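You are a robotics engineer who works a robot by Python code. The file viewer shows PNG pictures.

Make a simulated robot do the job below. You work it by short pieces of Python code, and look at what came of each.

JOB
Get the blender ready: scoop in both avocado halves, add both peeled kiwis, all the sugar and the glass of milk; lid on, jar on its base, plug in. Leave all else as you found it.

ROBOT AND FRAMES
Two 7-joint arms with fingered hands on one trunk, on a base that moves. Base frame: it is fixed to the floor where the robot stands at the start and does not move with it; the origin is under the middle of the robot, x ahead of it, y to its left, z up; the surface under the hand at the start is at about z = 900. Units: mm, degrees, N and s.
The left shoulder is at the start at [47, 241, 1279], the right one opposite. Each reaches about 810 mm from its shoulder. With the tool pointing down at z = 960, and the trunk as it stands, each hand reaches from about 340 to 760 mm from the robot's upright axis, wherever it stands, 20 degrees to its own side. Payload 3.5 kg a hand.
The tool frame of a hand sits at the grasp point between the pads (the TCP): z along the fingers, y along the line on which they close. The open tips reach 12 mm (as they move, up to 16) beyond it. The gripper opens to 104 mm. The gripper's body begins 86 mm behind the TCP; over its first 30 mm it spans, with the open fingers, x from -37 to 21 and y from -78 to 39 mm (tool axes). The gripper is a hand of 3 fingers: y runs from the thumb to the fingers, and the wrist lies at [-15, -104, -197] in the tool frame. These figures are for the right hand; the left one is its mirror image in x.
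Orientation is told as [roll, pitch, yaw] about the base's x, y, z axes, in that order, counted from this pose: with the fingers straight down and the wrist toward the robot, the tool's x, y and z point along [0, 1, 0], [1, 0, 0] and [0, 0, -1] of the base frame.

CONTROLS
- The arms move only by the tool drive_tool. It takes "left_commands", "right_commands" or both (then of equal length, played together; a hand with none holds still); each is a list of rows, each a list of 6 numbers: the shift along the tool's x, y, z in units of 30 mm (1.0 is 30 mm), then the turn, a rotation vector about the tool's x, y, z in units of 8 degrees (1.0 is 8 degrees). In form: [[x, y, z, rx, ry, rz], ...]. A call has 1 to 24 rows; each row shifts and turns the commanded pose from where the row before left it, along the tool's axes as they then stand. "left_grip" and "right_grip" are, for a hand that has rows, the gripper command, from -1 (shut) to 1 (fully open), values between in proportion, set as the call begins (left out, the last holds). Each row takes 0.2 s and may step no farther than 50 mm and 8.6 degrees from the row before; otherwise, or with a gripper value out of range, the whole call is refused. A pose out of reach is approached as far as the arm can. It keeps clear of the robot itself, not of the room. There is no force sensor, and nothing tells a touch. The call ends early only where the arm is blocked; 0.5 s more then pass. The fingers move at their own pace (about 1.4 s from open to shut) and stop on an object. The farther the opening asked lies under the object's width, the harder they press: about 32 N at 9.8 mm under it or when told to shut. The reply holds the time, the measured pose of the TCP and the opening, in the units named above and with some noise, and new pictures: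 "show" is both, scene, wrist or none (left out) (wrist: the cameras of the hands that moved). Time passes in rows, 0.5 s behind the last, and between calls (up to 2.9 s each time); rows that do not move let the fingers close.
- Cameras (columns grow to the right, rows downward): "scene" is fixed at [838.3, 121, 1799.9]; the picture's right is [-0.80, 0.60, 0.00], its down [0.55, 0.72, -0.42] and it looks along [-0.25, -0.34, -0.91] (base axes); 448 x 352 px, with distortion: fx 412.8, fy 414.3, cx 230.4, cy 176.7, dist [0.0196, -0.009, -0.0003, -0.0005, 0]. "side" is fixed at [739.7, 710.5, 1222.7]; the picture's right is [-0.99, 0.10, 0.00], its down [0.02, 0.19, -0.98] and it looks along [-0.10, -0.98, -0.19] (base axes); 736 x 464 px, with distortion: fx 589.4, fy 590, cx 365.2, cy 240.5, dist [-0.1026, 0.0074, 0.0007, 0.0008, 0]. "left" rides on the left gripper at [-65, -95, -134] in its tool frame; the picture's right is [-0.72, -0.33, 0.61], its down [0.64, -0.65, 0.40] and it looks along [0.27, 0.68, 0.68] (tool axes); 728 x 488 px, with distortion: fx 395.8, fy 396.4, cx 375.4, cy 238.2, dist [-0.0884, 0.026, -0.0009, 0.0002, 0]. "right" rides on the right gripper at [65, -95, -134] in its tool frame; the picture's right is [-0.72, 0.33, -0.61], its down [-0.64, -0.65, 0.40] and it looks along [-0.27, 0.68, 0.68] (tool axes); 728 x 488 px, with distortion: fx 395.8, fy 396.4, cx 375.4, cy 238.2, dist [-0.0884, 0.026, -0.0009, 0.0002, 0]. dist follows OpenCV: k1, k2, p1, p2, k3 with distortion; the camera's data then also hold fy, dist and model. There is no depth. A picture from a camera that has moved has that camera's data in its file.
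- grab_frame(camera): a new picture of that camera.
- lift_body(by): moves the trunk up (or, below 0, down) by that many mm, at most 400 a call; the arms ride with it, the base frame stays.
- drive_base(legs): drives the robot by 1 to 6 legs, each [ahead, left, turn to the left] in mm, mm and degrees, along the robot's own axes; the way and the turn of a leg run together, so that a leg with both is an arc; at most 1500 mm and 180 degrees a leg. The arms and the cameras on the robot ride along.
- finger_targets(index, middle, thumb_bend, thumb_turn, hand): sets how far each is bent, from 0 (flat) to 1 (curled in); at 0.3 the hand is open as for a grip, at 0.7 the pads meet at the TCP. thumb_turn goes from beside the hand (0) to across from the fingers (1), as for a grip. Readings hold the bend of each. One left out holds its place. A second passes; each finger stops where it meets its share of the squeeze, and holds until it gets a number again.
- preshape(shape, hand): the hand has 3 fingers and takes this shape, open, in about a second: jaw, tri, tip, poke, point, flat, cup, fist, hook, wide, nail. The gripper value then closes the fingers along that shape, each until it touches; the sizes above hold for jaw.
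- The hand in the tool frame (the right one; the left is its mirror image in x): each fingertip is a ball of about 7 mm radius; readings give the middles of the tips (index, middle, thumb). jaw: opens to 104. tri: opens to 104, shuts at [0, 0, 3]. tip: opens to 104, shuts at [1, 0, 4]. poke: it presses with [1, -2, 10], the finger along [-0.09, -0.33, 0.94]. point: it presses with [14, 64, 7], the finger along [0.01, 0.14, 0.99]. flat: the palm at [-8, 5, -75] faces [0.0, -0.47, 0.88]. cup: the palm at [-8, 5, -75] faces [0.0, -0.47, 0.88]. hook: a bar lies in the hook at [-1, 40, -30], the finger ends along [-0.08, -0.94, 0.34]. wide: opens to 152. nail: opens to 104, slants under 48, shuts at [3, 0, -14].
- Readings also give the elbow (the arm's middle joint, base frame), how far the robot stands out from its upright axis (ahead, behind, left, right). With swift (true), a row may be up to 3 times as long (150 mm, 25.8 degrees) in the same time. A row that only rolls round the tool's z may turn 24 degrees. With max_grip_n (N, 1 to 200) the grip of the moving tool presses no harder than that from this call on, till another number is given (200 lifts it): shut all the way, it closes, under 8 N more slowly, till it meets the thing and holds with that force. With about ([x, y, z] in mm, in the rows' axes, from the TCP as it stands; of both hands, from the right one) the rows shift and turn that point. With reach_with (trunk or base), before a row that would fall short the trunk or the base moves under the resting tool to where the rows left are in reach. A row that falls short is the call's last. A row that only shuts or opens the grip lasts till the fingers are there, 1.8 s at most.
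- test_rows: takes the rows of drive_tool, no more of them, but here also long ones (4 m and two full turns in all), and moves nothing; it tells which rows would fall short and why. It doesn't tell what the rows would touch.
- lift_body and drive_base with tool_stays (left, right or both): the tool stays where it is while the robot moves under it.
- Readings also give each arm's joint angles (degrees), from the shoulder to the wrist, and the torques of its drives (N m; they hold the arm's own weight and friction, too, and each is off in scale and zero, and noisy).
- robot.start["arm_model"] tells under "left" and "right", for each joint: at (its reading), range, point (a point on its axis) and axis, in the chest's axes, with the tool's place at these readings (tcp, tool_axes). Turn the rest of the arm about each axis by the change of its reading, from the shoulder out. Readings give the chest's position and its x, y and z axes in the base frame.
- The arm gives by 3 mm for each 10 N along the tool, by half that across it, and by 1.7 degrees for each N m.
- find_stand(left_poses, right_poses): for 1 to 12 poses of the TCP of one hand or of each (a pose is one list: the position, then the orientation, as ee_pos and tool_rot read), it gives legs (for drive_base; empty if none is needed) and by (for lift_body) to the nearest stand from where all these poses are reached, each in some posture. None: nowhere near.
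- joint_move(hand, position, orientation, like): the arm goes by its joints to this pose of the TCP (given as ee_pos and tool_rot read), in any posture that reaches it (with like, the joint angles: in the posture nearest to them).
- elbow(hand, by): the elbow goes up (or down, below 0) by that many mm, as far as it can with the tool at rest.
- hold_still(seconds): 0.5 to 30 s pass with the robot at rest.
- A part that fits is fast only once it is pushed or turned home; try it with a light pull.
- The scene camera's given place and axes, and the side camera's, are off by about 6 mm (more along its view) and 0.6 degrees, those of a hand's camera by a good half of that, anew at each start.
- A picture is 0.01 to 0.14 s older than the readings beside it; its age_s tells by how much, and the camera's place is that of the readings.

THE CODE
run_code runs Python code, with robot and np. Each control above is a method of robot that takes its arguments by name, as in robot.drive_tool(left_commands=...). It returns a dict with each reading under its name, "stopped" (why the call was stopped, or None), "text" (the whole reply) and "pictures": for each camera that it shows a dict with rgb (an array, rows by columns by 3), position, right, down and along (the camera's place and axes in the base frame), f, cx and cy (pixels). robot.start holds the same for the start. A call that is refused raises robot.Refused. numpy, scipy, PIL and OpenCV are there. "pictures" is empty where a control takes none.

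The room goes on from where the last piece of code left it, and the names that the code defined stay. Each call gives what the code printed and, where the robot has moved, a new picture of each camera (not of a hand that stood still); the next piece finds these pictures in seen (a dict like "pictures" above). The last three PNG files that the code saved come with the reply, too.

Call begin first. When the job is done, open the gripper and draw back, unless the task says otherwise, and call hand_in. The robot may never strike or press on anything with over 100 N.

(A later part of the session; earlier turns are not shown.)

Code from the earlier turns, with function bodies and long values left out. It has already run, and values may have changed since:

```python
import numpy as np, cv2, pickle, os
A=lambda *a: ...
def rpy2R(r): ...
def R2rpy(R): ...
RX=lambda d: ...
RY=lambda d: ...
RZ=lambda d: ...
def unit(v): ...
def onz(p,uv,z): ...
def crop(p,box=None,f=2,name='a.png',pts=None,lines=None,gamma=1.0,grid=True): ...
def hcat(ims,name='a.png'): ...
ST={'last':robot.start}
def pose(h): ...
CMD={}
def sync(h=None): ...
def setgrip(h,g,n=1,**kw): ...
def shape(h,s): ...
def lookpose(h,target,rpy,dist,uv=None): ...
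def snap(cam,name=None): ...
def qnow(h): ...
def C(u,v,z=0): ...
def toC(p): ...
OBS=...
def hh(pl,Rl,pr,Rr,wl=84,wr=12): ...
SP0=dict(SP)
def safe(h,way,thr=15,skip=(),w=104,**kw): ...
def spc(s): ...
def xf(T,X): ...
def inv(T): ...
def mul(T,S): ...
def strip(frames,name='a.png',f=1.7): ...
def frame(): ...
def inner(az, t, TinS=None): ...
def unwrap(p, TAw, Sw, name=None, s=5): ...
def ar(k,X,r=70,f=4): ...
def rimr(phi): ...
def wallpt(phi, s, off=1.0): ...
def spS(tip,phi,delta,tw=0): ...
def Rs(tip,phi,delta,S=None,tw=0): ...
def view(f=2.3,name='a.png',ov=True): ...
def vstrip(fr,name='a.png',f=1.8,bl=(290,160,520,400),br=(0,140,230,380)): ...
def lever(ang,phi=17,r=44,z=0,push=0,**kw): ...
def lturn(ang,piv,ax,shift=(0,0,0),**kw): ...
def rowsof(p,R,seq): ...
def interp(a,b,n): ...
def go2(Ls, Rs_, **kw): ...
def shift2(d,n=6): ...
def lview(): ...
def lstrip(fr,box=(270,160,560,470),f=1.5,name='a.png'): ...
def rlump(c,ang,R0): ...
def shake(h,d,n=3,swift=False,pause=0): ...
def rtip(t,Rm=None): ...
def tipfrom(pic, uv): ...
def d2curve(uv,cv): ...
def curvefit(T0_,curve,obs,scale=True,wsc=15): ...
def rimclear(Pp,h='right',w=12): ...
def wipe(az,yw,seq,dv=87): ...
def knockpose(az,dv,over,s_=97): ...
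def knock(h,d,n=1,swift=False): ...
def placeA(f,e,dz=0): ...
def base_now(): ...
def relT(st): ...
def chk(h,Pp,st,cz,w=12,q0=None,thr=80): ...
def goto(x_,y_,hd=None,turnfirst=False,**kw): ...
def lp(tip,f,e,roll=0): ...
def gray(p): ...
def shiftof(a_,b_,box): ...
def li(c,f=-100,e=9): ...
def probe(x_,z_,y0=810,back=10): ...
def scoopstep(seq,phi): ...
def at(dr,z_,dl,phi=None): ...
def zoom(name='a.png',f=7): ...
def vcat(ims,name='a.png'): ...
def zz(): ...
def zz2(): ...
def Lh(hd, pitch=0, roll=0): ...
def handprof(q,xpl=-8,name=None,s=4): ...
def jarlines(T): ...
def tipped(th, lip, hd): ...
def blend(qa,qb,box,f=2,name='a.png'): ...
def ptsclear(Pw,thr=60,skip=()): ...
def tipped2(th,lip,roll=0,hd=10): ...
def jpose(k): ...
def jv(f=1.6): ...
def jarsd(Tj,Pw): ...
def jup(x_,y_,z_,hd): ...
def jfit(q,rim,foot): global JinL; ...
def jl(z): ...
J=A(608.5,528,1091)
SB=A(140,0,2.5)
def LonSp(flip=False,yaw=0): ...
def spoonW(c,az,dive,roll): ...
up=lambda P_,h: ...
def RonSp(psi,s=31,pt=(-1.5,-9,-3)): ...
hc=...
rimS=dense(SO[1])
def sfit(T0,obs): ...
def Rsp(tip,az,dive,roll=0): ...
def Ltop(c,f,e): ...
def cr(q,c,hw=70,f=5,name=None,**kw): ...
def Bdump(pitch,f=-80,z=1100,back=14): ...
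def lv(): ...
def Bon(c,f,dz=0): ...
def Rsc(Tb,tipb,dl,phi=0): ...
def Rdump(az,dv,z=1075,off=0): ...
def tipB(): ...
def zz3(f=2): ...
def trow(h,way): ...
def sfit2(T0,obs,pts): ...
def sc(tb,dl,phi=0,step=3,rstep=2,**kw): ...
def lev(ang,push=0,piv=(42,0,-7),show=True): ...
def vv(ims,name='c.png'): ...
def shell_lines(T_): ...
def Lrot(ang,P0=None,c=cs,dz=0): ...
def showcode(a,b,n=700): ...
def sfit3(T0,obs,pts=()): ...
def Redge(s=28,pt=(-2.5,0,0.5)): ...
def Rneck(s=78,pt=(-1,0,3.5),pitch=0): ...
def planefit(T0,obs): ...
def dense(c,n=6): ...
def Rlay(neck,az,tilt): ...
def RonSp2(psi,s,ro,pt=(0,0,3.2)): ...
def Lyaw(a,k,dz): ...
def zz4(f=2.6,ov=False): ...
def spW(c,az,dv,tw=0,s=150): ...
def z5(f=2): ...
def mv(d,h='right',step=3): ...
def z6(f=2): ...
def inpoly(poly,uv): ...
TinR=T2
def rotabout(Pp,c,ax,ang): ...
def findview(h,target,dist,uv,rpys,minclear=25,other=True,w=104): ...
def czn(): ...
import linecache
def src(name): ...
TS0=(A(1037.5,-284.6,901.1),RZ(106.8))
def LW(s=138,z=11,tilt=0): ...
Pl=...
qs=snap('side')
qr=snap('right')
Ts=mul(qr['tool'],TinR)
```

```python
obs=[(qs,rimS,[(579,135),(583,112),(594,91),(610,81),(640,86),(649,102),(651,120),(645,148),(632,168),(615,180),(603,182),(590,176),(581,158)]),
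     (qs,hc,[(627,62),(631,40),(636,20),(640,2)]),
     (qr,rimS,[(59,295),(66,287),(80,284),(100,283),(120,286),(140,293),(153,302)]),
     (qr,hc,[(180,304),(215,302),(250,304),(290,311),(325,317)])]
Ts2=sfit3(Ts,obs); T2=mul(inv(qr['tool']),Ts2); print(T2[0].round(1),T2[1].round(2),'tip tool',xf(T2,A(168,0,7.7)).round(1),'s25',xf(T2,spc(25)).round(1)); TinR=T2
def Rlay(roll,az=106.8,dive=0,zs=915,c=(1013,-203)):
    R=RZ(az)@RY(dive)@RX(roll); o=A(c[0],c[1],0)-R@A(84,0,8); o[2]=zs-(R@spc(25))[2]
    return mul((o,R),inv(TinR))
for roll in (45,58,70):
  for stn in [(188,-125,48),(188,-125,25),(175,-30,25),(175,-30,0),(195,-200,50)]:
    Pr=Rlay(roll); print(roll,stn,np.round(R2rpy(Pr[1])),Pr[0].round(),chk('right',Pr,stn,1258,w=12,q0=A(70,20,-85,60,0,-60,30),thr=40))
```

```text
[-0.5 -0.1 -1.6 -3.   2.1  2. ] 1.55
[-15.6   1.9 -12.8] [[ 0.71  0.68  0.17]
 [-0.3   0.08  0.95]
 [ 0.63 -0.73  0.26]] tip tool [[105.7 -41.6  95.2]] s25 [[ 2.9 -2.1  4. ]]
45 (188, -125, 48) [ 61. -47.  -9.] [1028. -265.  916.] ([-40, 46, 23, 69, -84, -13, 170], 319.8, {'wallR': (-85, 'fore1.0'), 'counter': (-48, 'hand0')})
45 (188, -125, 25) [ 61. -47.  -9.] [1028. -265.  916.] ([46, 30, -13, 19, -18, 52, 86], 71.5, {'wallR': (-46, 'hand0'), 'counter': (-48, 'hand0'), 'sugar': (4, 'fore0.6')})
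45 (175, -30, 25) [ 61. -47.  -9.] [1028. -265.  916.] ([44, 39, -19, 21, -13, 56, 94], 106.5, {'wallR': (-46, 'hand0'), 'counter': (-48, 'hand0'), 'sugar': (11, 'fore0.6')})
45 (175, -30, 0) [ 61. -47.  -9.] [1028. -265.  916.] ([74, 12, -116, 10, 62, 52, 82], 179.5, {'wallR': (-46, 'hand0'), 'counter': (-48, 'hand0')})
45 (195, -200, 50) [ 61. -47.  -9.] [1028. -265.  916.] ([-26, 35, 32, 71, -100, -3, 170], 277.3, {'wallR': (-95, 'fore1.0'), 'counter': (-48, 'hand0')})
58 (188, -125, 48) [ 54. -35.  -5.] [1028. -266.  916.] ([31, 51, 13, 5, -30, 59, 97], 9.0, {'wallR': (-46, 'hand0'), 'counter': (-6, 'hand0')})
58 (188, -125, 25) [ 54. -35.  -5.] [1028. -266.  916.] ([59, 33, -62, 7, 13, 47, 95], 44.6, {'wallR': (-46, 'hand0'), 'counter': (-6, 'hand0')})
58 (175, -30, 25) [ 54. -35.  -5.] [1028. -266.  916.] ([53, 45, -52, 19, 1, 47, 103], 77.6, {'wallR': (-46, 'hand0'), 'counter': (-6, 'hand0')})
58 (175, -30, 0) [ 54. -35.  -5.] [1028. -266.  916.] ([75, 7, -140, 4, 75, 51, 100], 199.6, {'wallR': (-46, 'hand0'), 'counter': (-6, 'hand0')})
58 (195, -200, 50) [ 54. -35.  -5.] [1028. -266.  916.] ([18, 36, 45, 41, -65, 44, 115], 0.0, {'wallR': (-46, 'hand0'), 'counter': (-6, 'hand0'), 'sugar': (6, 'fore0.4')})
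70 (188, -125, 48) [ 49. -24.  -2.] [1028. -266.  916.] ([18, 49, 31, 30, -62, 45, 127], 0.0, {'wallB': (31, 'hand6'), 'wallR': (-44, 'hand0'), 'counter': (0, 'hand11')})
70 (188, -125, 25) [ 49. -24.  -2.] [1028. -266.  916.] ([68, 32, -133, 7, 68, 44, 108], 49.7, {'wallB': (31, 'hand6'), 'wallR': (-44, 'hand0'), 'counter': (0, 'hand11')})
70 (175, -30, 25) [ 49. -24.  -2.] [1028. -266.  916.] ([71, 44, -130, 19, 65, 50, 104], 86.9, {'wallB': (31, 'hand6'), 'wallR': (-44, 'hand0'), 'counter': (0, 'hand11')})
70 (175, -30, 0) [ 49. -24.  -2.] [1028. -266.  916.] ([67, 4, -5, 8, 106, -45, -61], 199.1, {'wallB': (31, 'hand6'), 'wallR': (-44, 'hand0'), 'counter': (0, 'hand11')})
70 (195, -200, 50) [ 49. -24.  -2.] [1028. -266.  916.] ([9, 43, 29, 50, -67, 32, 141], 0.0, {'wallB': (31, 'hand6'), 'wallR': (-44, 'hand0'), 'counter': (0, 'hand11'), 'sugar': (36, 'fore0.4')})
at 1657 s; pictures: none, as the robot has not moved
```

```python
def RW(s=138,z=13,tilt=0): return (A(s,0,z),np.c_[A(1,0,0),A(0,-1,0),A(0,0,-1)]@RX(tilt))
print('corner',chk('right',mul(TS0,RW()),(188,-125,48),1258,w=50,q0=A(70,20,-85,60,0,-60,30),thr=50),chk('right',mul(TS0,RW()),(188,-125,30),1258,w=50,q0=A(70,20,-85,60,0,-60,30),thr=50))
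for stn in [base_now(),(-20,900,-10),(0,1000,-25)]:
  for az_,c_ in [(20,(540,835)),(35,(540,838)),(50,(535,840))]:
    Pr=Rlay(66,az_,0,914,c_); Tq=(A(c_[0],c_[1],901)-RZ(az_)@A(84,0,0),RZ(az_))
    print(np.round(stn),az_,'lay',chk('right',Pr,stn,1290,w=12,q0=A(50,10,-85,90,0,-60,30),thr=25),'\n      pick',chk('right',mul(Tq,RW()),stn,1290,w=50,q0=A(70,20,-85,60,0,-60,30),thr=25))
```

```text
corner ([56, 70, -63, 64, 62, -43, 35], 0.0, {'wallB': (23, 'hand6'), 'wallR': (44, 'fore0.0'), 'counter': (-4, 'hand8')}) ([72, 31, -60, 30, 57, -45, 12], 0.0, {'wallB': (23, 'hand6'), 'counter': (-4, 'hand8')})
[-42. 710. -10.] 20 lay ([40, -21, -88, 47, -39, -108, 143], 162.7, {'counter': (-1, 'hand11'), 'avoB': (11, 'hand8')}) 
      pick ([70, -21, -67, 8, 10, -98, 120], 400.8, {'counter': (-4, 'hand8')})
[-42. 710. -10.] 35 lay ([40, -21, -89, 47, -39, -94, 146], 92.8, {'counter': (-1, 'hand11'), 'avoB': (-7, 'hand7')}) 
      pick ([70, -21, -75, 11, 16, -85, 109], 341.6, {'counter': (-4, 'hand8')})
[-42. 710. -10.] 50 lay ([39, -21, -83, 43, -49, -82, 146], 67.7, {'counter': (-1, 'hand11'), 'avoB': (-25, 'hand7')}) 
      pick ([73, -21, -94, 34, 33, -76, 113], 213.0, {'counter': (-4, 'hand8')})
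[-20 900 -10] 20 lay ([30, -21, -61, 48, -65, -98, 147], 0.0, {'counter': (-1, 'hand11'), 'avoB': (11, 'hand8')}) 
      pick ([71, -21, -65, 8, 12, -85, 108], 165.0, {'counter': (-4, 'hand8')})
[-20 900 -10] 35 lay ([20, -9, -56, 70, -72, -81, 136], 0.0, {'counter': (-1, 'hand11'), 'avoB': (-7, 'hand7')}) 
      pick ([70, -21, -80, 28, 25, -79, 104], 47.5, {'counter': (-4, 'hand8')})
[-20 900 -10] 50 lay ([16, 1, -52, 84, -69, -63, 129], 0.0, {'counter': (-1, 'hand11'), 'avoB': (-25, 'hand7')}) 
      pick ([73, -21, -95, 30, 39, -73, 97], 27.4, {'counter': (-4, 'hand8')})
[   0 1000  -25] 20 lay ([23, -16, -58, 60, -73, -83, 140], 0.0, {'counter': (-1, 'hand11'), 'avoB': (11, 'hand8')}) 
      pick ([69, -21, -78, 31, 22, -80, 107], 75.0, {'counter': (-4, 'hand8')})
[   0 1000  -25] 35 lay ([19, -5, -55, 75, -71, -65, 132], 0.0, {'counter': (-1, 'hand11'), 'avoB': (-7, 'hand7')}) 
      pick ([73, -21, -93, 32, 35, -73, 101], 61.3, {'counter': (-4, 'hand8')})
[   0 1000  -25] 50 lay ([14, 1, -46, 84, -67, -42, 123], 0.2, {'counter': (-1, 'hand11'), 'avoB': (-25, 'hand7')}) 
      pick ([73, -21, -96, 34, 37, -69, 90], 44.7, {'counter': (-4, 'hand8')})
at 1657 s; pictures: none, as the robot has not moved
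```

```python
qsn=snap('scene'); qs=snap('side')
cord=[(205,320),(195,305),(170,298),(140,297),(110,291),(95,283),(75,262),(62,235),(63,218),(78,220),(97,248)]
print([onz(qsn,uv,905).round()[:2].tolist() for uv in cord])
OBS['plug']=(942,-205,30,950)
for i,uv in enumerate(cord[1::2]): c_=onz(qsn,uv,905 if i<3 else 925); OBS['cord%d'%i]=(c_[0],c_[1],18,912 if i<3 else 950)
res=[]
for stn in [(180,-60,20),(180,-60,40),(165,40,10),(165,40,30),(150,140,0),(150,140,20)]:
  for az_,c_ in [(95,(740,-130)),(110,(740,-130)),(80,(760,-110)),(100,(470,-60)),(100,(480,-170)),(100,(660,280)),(70,(660,280))]:
    Pr=Rlay(66,az_,0,914,c_); Tq=(A(c_[0],c_[1],901)-RZ(az_)@A(84,0,0),RZ(az_))
    a=chk('right',Pr,stn,1258,w=12,q0=A(20,10,-55,80,-70,-50,130),thr=60); b=chk('right',mul(Tq,RW()),stn,1258,w=50,q0=A(70,20,-85,60,0,-60,30),thr=60)
    ma=min([v[0] for k,v in a[2].items() if k!='counter']+[60]); mb=min([v[0] for k,v in b[2].items() if k!='counter']+[60])
    if a[1]<1 and b[1]<1 and min(ma,mb)>10: print(stn,az_,c_,a,b)
```

```text
[[824.0, 10.0], [823.0, -26.0], [857.0, -69.0], [905.0, -108.0], [949.0, -155.0], [966.0, -189.0], [978.0, -253.0], [973.0, -324.0], [953.0, -358.0], [929.0, -334.0], [926.0, -252.0]]
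at 1657 s; pictures: none, as the robot has not moved
```

```python
for stn in [(180,-60,20),(180,-60,45),(120,40,30)]:
  for az_,c_ in [(95,(740,-130)),(120,(760,-130)),(100,(480,-170)),(100,(660,280))]:
    Pr=Rlay(66,az_,0,914,c_); Tq=(A(c_[0],c_[1],901)-RZ(az_)@A(84,0,0),RZ(az_))
    a=chk('right',Pr,stn,1258,w=12,q0=A(20,10,-55,80,-70,-50,130),thr=30); b=chk('right',mul(Tq,RW()),stn,1258,w=50,q0=A(70,20,-85,60,0,-60,30),thr=30)
    print(stn,az_,c_,a,'\n        ',b)
```

```text
(180, -60, 20) 95 (740, -130) ([-4, 60, -31, 109, -63, -32, 161], 0.0, {'wallR': (-79, 'fore0.0'), 'counter': (-1, 'hand11'), 'glass1': (27, 'hand12'), 'sugar': (1, 'hand2')}) 
         ([49, 39, -59, 108, 22, -86, 71], 0.0, {'counter': (-4, 'hand8'), 'glass1': (5, 'hand1'), 'glass2': (13, 'hand12')})
(180, -60, 20) 120 (760, -130) ([6, 37, 1, 82, -63, 34, 140], 0.0, {'wallR': (0, 'fore0.0'), 'counter': (-1, 'hand11'), 'sugar': (-30, 'hand0')}) 
         ([53, 49, -65, 109, 36, -65, 49], 0.1, {'wallR': (2, 'fore0.0'), 'counter': (-4, 'hand8'), 'glass1': (2, 'hand1'), 'glass2': (-4, 'hand12')})
(180, -60, 20) 100 (480, -170) ([18, 77, -111, 130, -90, -86, 170], 7.7, {'wallR': (-109, 'fore0.0'), 'counter': (-1, 'hand11')}) 
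         ([103, -5, -145, 142, 46, -90, 170], 41.2, {'counter': (-4, 'hand8'), 'glass2': (25, 'hand6')})
(180, -60, 20) 100 (660, 280) ([26, -4, -54, 78, -59, -46, 121], 0.0, {'counter': (-1, 'hand11'), 'glass2': (24, 'fore0.6'), 'base': (-27, 'hand6'), 'lidd': (22, 'hand9'), 'avoA': (-16, 'hand0')}) 
         ([77, -21, -97, 35, 40, -69, 91], 121.4, {'counter': (-4, 'hand8'), 'honey': (21, 'hand9')})
(180, -60, 45) 95 (740, -130) ([-36, 3, 43, 116, -82, 16, 153], 0.1, {'counter': (-1, 'hand11'), 'glass1': (27, 'hand12'), 'sugar': (1, 'hand2')}) 
         ([32, 81, -56, 130, 26, -77, 100], 0.0, {'counter': (-4, 'hand8'), 'glass1': (5, 'hand1'), 'glass2': (13, 'hand12')})
(180, -60, 45) 120 (760, -130) ([-28, 25, 45, 92, -58, 43, 135], 0.0, {'wallR': (26, 'hand0'), 'counter': (-1, 'hand11'), 'sugar': (-30, 'hand0')}) 
         ([39, 91, -68, 129, 26, -50, 82], 0.0, {'wallR': (10, 'fore0.0'), 'counter': (-4, 'hand8'), 'glass1': (2, 'hand1'), 'glass2': (-4, 'hand12')})
(180, -60, 45) 100 (480, -170) ([-22, 68, -96, 121, -96, -113, 170], 22.2, {'wallR': (-17, 'fore0.0'), 'counter': (-1, 'hand11')}) 
         ([77, 22, -137, 142, 44, -113, 170], 86.9, {'counter': (-4, 'hand8'), 'glass2': (19, 'fore0.4')})
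(180, -60, 45) 100 (660, 280) ([13, 17, -43, 102, -57, -62, 123], 0.0, {'counter': (-1, 'hand11'), 'glass2': (-4, 'fore0.6'), 'base': (-27, 'hand6'), 'lidd': (22, 'hand9'), 'avoA': (-16, 'hand0')}) 
         ([62, -3, -59, 57, 8, -90, 81], 0.0, {'counter': (-4, 'hand8'), 'glass2': (23, 'fore0.0'), 'honey': (21, 'hand9')})
(120, 40, 30) 95 (740, -130) ([-21, 27, 32, 95, -72, 20, 150], 0.0, {'counter': (-1, 'hand11'), 'glass1': (27, 'hand12'), 'sugar': (1, 'hand2')}) 
         ([44, 72, -58, 111, 34, -65, 74], 0.0, {'counter': (-4, 'hand8'), 'glass1': (5, 'hand1'), 'glass2': (13, 'hand12')})
(120, 40, 30) 120 (760, -130) ([3, 42, 24, 58, -55, 57, 128], 0.1, {'wallR': (26, 'hand0'), 'counter': (-1, 'hand11'), 'sugar': (-30, 'hand0')}) 
         ([51, 79, -68, 107, 49, -41, 44], 0.0, {'counter': (-4, 'hand8'), 'glass1': (2, 'hand1'), 'glass2': (-4, 'hand12')})
(120, 40, 30) 100 (480, -170) ([-64, 81, -34, 127, -88, -94, 170], 69.1, {'wallR': (7, 'fore0.0'), 'counter': (-1, 'hand11')}) 
         ([87, 100, -145, 142, -15, -47, 110], 71.1, {'wallR': (6, 'fore0.0'), 'counter': (-4, 'hand8'), 'glass2': (25, 'hand6')})
(120, 40, 30) 100 (660, 280) ([18, 23, -45, 99, -49, -47, 122], 0.0, {'counter': (-1, 'hand11'), 'glass2': (25, 'fore0.6'), 'base': (-27, 'hand6'), 'lidd': (22, 'hand9'), 'avoA': (-16, 'hand0')}) 
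         ([62, -4, -62, 59, 11, -83, 72], 0.0, {'counter': (-4, 'hand8'), 'honey': (21, 'hand9')})
at 1657 s; pictures: none, as the robot has not moved
```

```python
print(toC(A(482,473,0)),toC(A(448,759,0)))
cS=C(495,548,0); print(cS)
for stn in [base_now(),(-60,620,5),(-70,560,15)]:
    Pr=Rlay(60,97,0,914,cS[:2]); Tq=(A(cS[0],cS[1],901)-RZ(97)@A(84,0,0),RZ(97))
    a=chk('right',Pr,stn,1280,w=12,q0=A(20,10,-55,80,-70,-50,130),thr=60); b=chk('right',mul(Tq,RW()),stn,1280,w=50,q0=A(70,20,-85,60,0,-60,30),thr=60)
    print(np.round(stn),Pr[0].round(),np.round(R2rpy(Pr[1])),a,'\n        ',b)
print(qnow('right'),robot.start['arm_model']['right']['range'])
```

```text
[534.97 412.14   0.  ] [535.33 700.15   0.  ]
[426.11 603.13   0.  ]
[-42. 710. -10.] [430. 539. 915.] [ 53. -33. -14.] ([26, 43, -62, 96, -84, -19, 170], 27.6, {'counter': (-2, 'hand11')}) 
         ([51, 12, -71, 98, 17, -80, 57], 0.0, {'counter': (-4, 'hand8'), 'kbowl': (30, 'hand6'), 'avoB': (22, 'hand6')})
[-60 620   5] [430. 539. 915.] [ 53. -33. -14.] ([11, 40, -49, 102, -77, -27, 154], 0.1, {'counter': (-2, 'hand11')}) 
         ([50, 13, -69, 97, 13, -87, 67], 0.0, {'counter': (-4, 'hand8'), 'kbowl': (30, 'hand6'), 'avoB': (22, 'hand6')})
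[-70 560  15] [430. 539. 915.] [ 53. -33. -14.] ([8, 39, -49, 105, -71, -38, 148], 0.0, {'counter': (-2, 'hand11')}) 
         ([49, 13, -66, 95, 11, -91, 72], 0.0, {'counter': (-4, 'hand8'), 'kbowl': (30, 'hand6'), 'avoB': (22, 'hand6')})
[107.4  34.5 -87.5  97.9  35.3 -55.9   8.7] [[-66.0, 170.0], [-23.0, 147.0], [-147.0, 147.0], [2.0, 144.0], [-164.0, 164.0], [-115.0, 115.0], [-172.0, 172.0]]
at 1657 s; pictures: none, as the robot has not moved
```

```python
safe('left',[(A(540,800,1130),rpy2R([-40,10,-10]))],thr=15,w=104,step=25)
goto(-60,620,5); sync(); print(base_now(),czn(),pose('right')[0],pose('left')[0])
Pr=Rlay(60,97,0,914,cS[:2])
way=[Rsp((520,560,1170),60,55,0),Rsp((470,620,1120),80,25,25),(Pr[0]+A(0,0,110),Pr[1])]
for w_ in way: print(w_[0].round(),hh(*CMD['left'],*w_,104,12))
print(trow('right',way))
```

```text
left at [ 540.   802.1 1127.7] [-39.8  10.2  -9.7] w 103.1 err [ 0.   2.1 -2.3] [0.23 0.16 0.26]
base [-58.3, 616.4, 4.9]
[-58.3 616.4   4.9] 1302.8 [ 597.6  543.3 1333.3] [ 479.2  857.2 1126.8]
[ 475.  484. 1289.] (349, 'hand12', 'hand6')
[ 444.  487. 1180.] (345, 'hand11', 'hand8')
[ 430.  539. 1025.] (308, 'hand11', 'hand8')
every row is in reach
right fingertips at the last pose, as now bent (base frame): [[432.0, 545.0, 1032.0], [438.0, 533.0, 1021.0], [427.0, 540.0, 1022.0]]
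at 1661 s; pictures: scene, right, left, side
```

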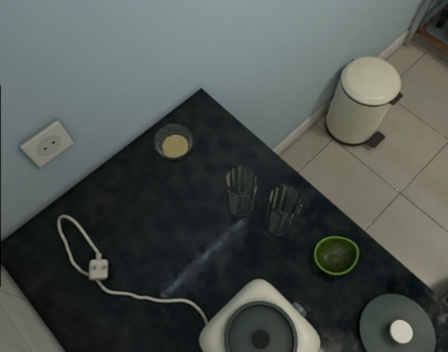

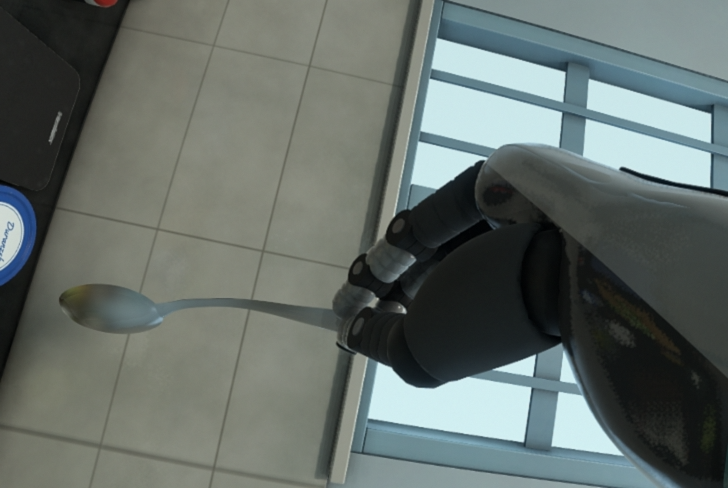

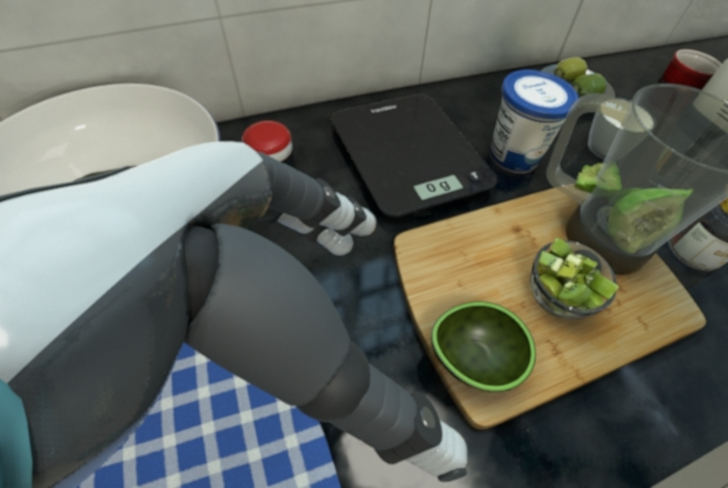

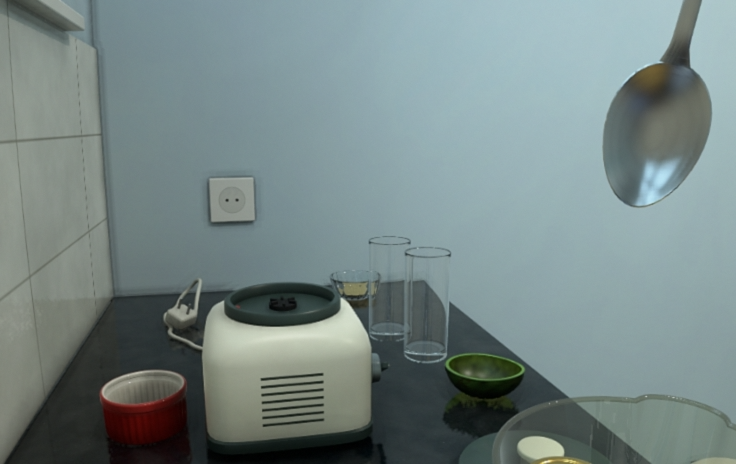

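```python
safe('right',way+[(Pr[0]+A(0,0,25),Pr[1])],thr=12,w=12,step=20,rstep=6)
ql=snap('left'); qr=snap('right'); Ts=mul(qr['tool'],TinR)
edge=A([C(435,v_,900) for v_ in np.linspace(350,750,20)]); L=[xf(Ts,rimS),xf(Ts,hc),edge]
hcat([crop(ql,(430,260,728,488),2.6,None,lines=L,gamma=.7),crop(qr,(0,180,380,408),2.2,None,lines=L,gamma=.7)],'c.png')
```

```text
right at [431.5 536.7 940.8] [ 53.2 -32.8 -13.9] w 0.0 err [ 1.41 -2.24  0.6 ] [-0.05  0.11  0.17]
at 1668 s; pictures: scene, right, side, c.png
```

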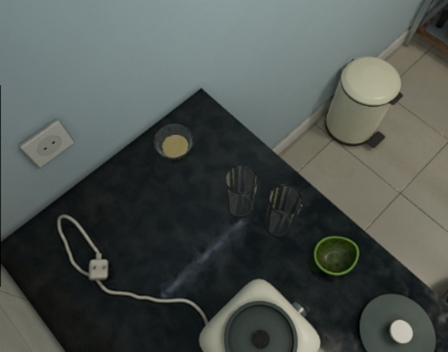

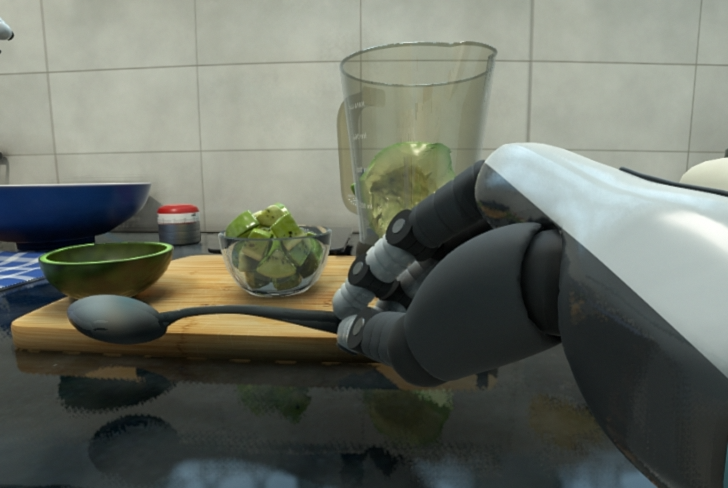

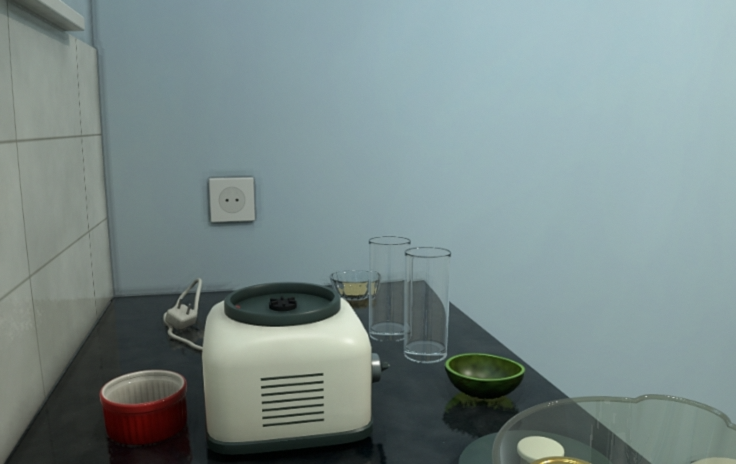

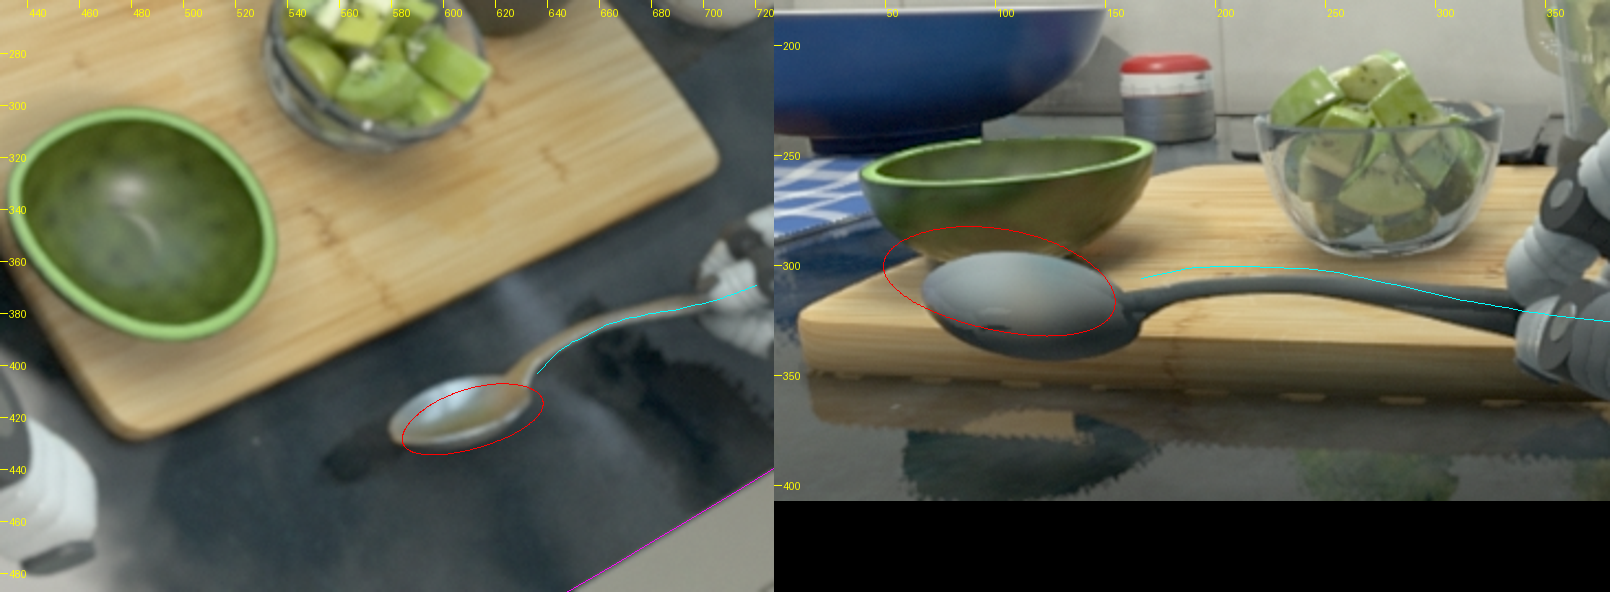

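```python
safe('right',[(Pr[0]+A(2,0,2),Pr[1])],thr=-3,w=12,step=5); print(ST['last']['right_joint torques'])
a=crop(snap('left'),(520,320,728,488),3.5,None,gamma=.7)
setgrip('right',15/52-1,2,max_grip_n=8)
b=crop(snap('left'),(520,320,728,488),3.5,None,gamma=.7)
hcat([a,b],'c.png')
```

```text
right at [432.8 537.5 919.5] [ 53.2 -32.8 -13.9] w 0.0 err [ 0.71 -1.44  2.3 ] [-0.05  0.11  0.17]
[6.74, 3.13, 3.15, 3.83, -0.5, -0.48, 0.13]
right at [433.8 536.8 919.7] [ 53.2 -32.8 -13.9] w 15.9 err [ 1.71 -2.14  2.5 ] [-0.05  0.11  0.17]
at 1671 s; pictures: scene, right, side, c.png
```

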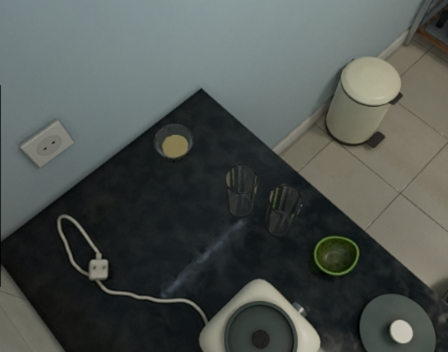

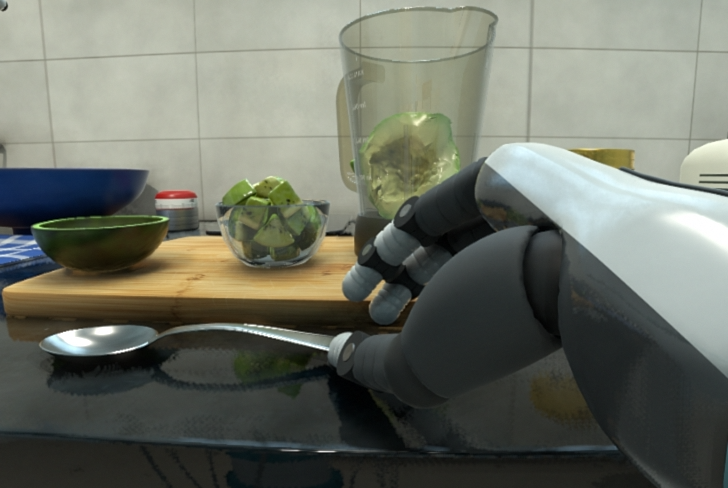

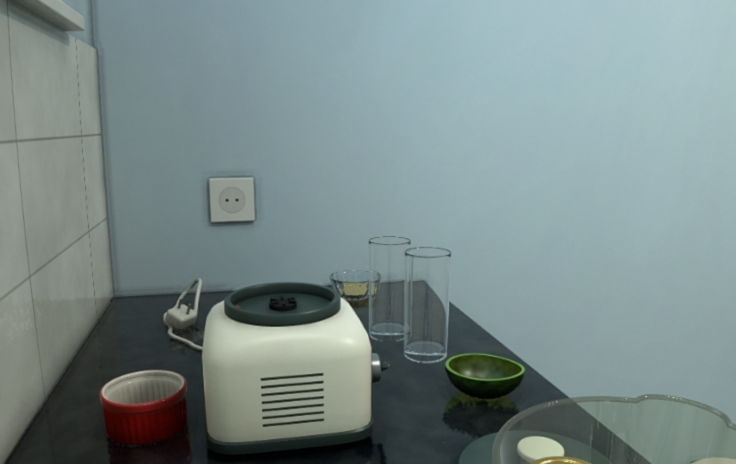

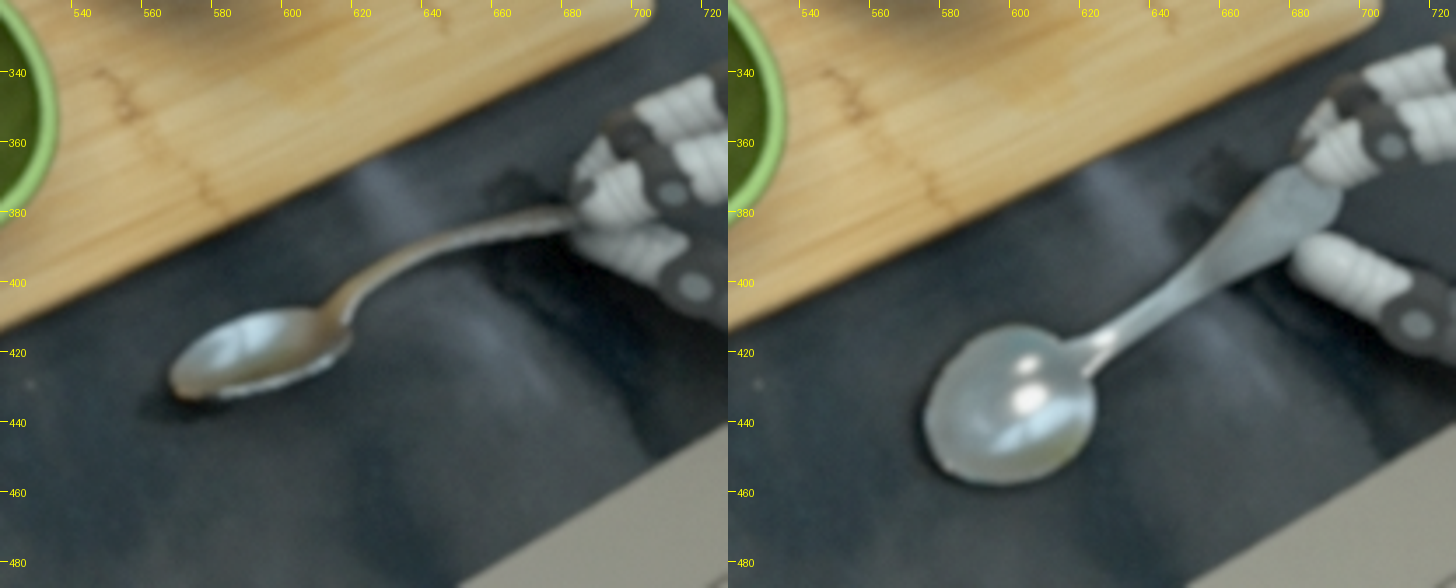

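```python
p,R=CMD['right']
safe('right',[(p+A(-8,-6,10),R),(p+A(-10,-10,60),R),(p+A(0,-20,170),R)],thr=-3,w=16,step=12)
def Rh(hd,pitch=0,roll=0): return RZ(hd)@RY(pitch)@np.c_[A(0,0,1),A(0,-1,0),A(1,0,0)]@RZ(roll)
for stn in [base_now(),(40,520,20),(80,450,35),(90,400,25)]:
  for hd_,pt in [(115,20),(115,32),(105,32)]:
    Pr=(A(J[0],J[1],992),Rh(hd_,pt)); q_,e_,cl=chk('right',Pr,stn,1280,w=135,q0=A(30,40,-60,90,-120,60,0),thr=40); cl.pop('jar',0)
    print(np.round(stn),hd_,pt,q_,e_,cl)
print(qnow('right'))
```

```text
right at [ 433.4  518.7 1087.8] [ 53.  -32.5 -13.8] w 15.9 err [ 1.31 -0.24  0.6 ] [-0.14  0.45  0.17]
[-58. 616.   5.] 115 20 [48, 25, -31, 45, -79, 59, -170] 119.8 {'honey': (-15, 'hand2'), 'yog': (38, 'hand7'), 'jarh': (2, 'hand8')}
[-58. 616.   5.] 115 32 [48, 24, -23, 47, -97, 62, -170] 130.6 {'honey': (11, 'hand9'), 'yog': (39, 'hand7'), 'jarh': (2, 'hand8')}
[-58. 616.   5.] 105 32 [49, 23, -23, 50, -97, 56, -170] 80.2 {'honey': (7, 'hand3'), 'jarh': (14, 'hand8')}
[ 40 520  20] 115 20 [79, 53, -114, 79, -149, -33, -59] 0.0 {'honey': (-15, 'hand2'), 'yog': (38, 'hand7'), 'jarh': (2, 'hand8')}
[ 40 520  20] 115 32 [101, 48, -141, 86, -126, -27, -77] 0.0 {'honey': (11, 'hand9'), 'yog': (39, 'hand7'), 'jarh': (2, 'hand8')}
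[ 40 520  20] 105 32 [79, 60, -107, 96, -135, -5, -79] 0.1 {'honey': (7, 'hand3'), 'jarh': (14, 'hand8')}
[ 80 450  35] 115 20 [31, 70, -59, 102, -162, -13, -60] 0.1 {'honey': (-15, 'hand2'), 'yog': (38, 'hand7'), 'jarh': (2, 'hand8')}
[ 80 450  35] 115 32 [54, 75, -82, 109, -157, -1, -65] 0.0 {'honey': (11, 'hand9'), 'yog': (39, 'hand7'), 'jarh': (2, 'hand8')}
[ 80 450  35] 105 32 [14, 69, -37, 116, -157, 16, -72] 0.2 {'honey': (7, 'hand3'), 'jarh': (14, 'hand8')}
[ 90 400  25] 115 20 [59, 51, -86, 93, -158, -8, -60] 0.0 {'honey': (-15, 'hand2'), 'yog': (38, 'hand7'), 'jarh': (2, 'hand8')}
[ 90 400  25] 115 32 [71, 52, -96, 99, -143, 5, -75] 0.0 {'honey': (11, 'hand9'), 'yog': (39, 'hand7'), 'jarh': (2, 'hand8')}
[ 90 400  25] 105 32 [45, 50, -65, 106, -153, 23, -77] 0.0 {'honey': (7, 'hand3'), 'jarh': (14, 'hand8')}
[ 36.4  59.9 -64.9 127.8 -35.1 -41.8 134.3]
at 1675 s; pictures: scene, right, side
```

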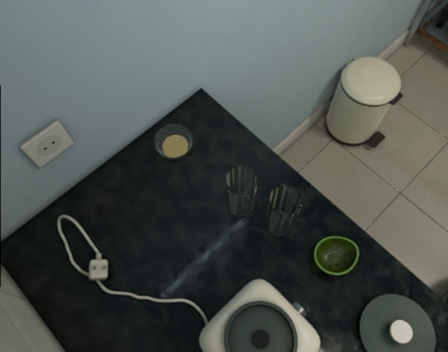

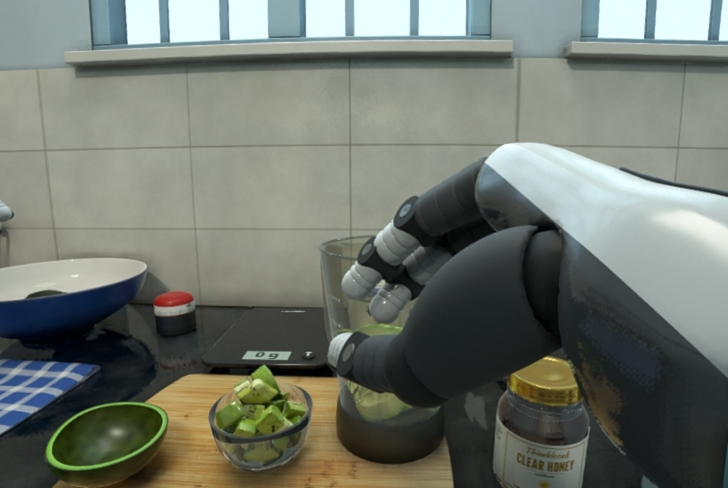

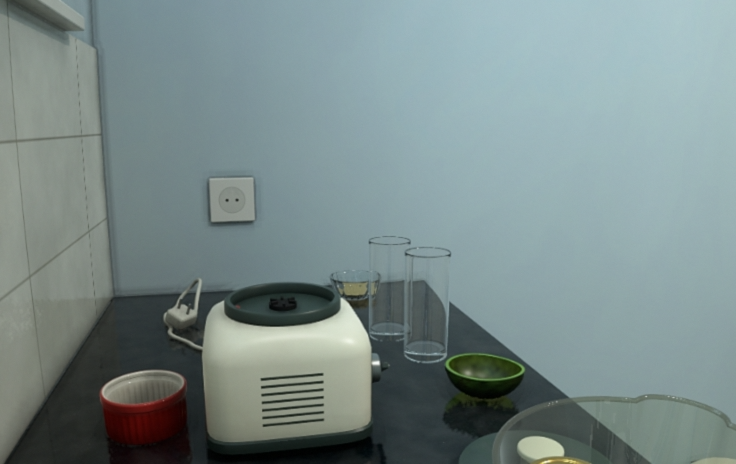

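```python
shape('right','tri'); sync()
goto(40,520,15); sync(); print(base_now(),czn(),pose('right')[0],pose('left')[0])
def findview(h,target,dist,uv,rpys,minclear=25,w=104,q0=None):
    out=[]; st_=base_now(); cz_=czn()
    for rpy in rpys:
        for d_ in np.atleast_1d(dist):
            Pl=lookpose(h,A(target),list(rpy),d_,uv); q_,e_,cl=chk(h,Pl,st_,cz_,w=w,q0=q0)
            mc=min([v[0] for v in cl.values()]+[80])
            hc_=hh(Pl[0],Pl[1],*CMD['right'],w,104)[0] if h=='left' else hh(*CMD['left'],Pl[0],Pl[1],104,w)[0]
            cam=Pl[0]+Pl[1]@A(-65 if h=='left' else 65,-95,-134); v=unit(A(target)-cam)
            if e_<1 and mc>=minclear and hc_>30: out.append((Pl,rpy,d_,q_,mc,round(np.degrees(np.arctan2(v[1],v[0]))),round(np.degrees(np.arcsin(v[2])))))
    for i,o in enumerate(out): print(i,o[0][0].round(),*o[1:])
    return out
vs=findview('right',(655,550,985),[240,300],(215,200),[(r_,p_,y_) for r_ in (10,35,60) for p_ in (0,25,45) for y_ in (10,40,70)],q0=A(70,20,-85,80,0,-60,30))
```

```text
base [36.5, 516.8, 14.3]
[ 36.5 516.8  14.3] 1301.5 [ 539.1  506.2 1087.7] [ 525.7  847.4 1126.8]
0 [ 684.  452. 1032.] (10, 0, 40) 240 [73, 41, -68, 72, 81, -55, 3] 28 61 -53
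1 [ 666.  420. 1080.] (10, 0, 40) 300 [75, 48, -66, 81, 83, -60, 5] 45 61 -53
2 [ 646.  440. 1103.] (10, 25, 10) 300 [77, 31, -52, 69, 65, -95, 38] 38 61 -74
3 [ 686.  397. 1026.] (35, 0, 40) 300 [71, 39, -62, 42, 116, -66, -26] 26 83 -39
4 [ 629.  406. 1054.] (35, 25, 10) 300 [60, 47, -47, 79, 83, -75, 43] 52 75 -54
5 [ 655.  411. 1067.] (35, 45, 10) 300 [78, 27, -48, 33, 81, -95, 30] 39 105 -58
6 [ 613.  399. 1023.] (60, 45, 10) 300 [50, 45, -38, 67, 99, -76, 48] 28 88 -40
at 1678 s; pictures: scene, right, left, side
```

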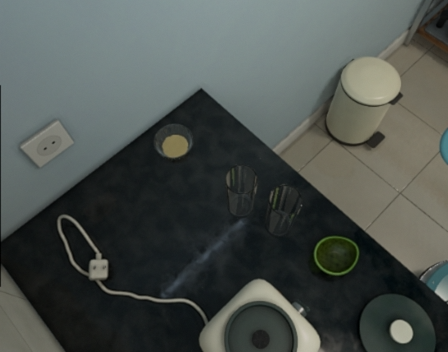

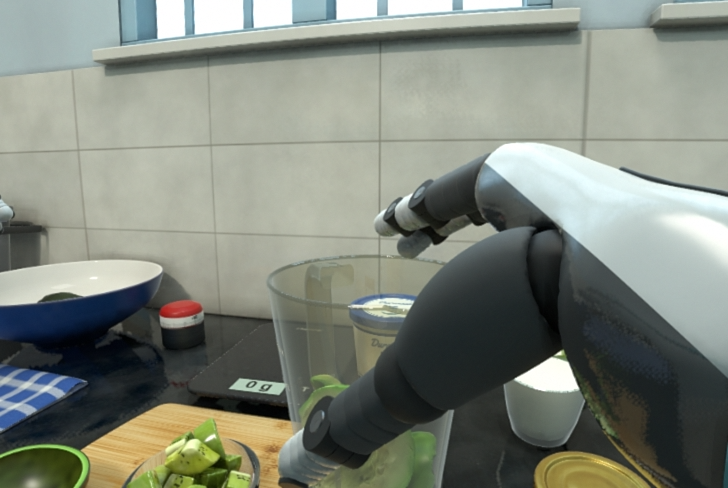

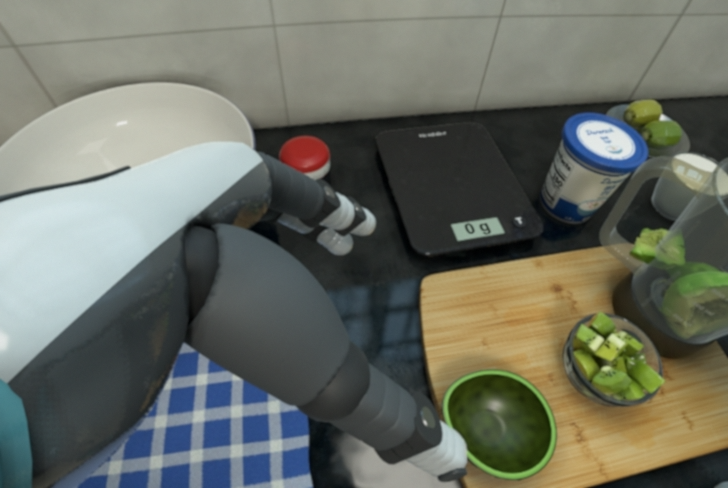

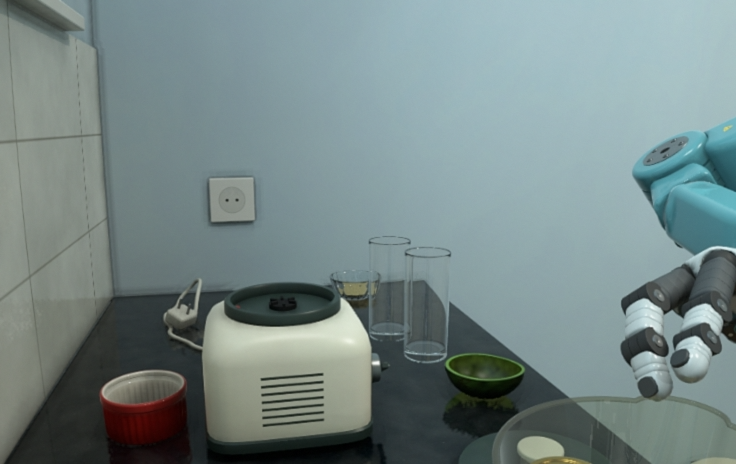

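```python
p,R=CMD['right']
safe('right',[(p+A(-25,-10,70),R)],thr=-5,w=104,step=15)
safe('right',[(A(600,440,1180),rpy2R([20,0,20])),vs[1][0]],thr=15,w=104,step=20); w1=snap('right')
safe('right',[vs[5][0]],thr=15,w=104,step=20); w2=snap('right')
hcat([crop(w1,(80,70,340,330),3,None,gamma=.8),crop(w2,(80,70,340,330),3,None,gamma=.8)],'c.png')
```

```text
right at [ 512.3  495.2 1156.9] [ 53. -33.  -4.] w 102.0 err [-1.8 -1.  -0.8] [0. 0. 0.]
right at [ 666.1  419.6 1080.7] [10.   0.  40.3] w 102.0 err [-0.14 -0.5   0.66] [-0.   0.   0.3]
right at [ 653.4  410.9 1066.8] [35.4 45.5 10.4] w 102.0 err [-1.79 -0.12 -0.17] [0.19 0.54 0.12]
at 1685 s; pictures: scene, right, side, c.png
```

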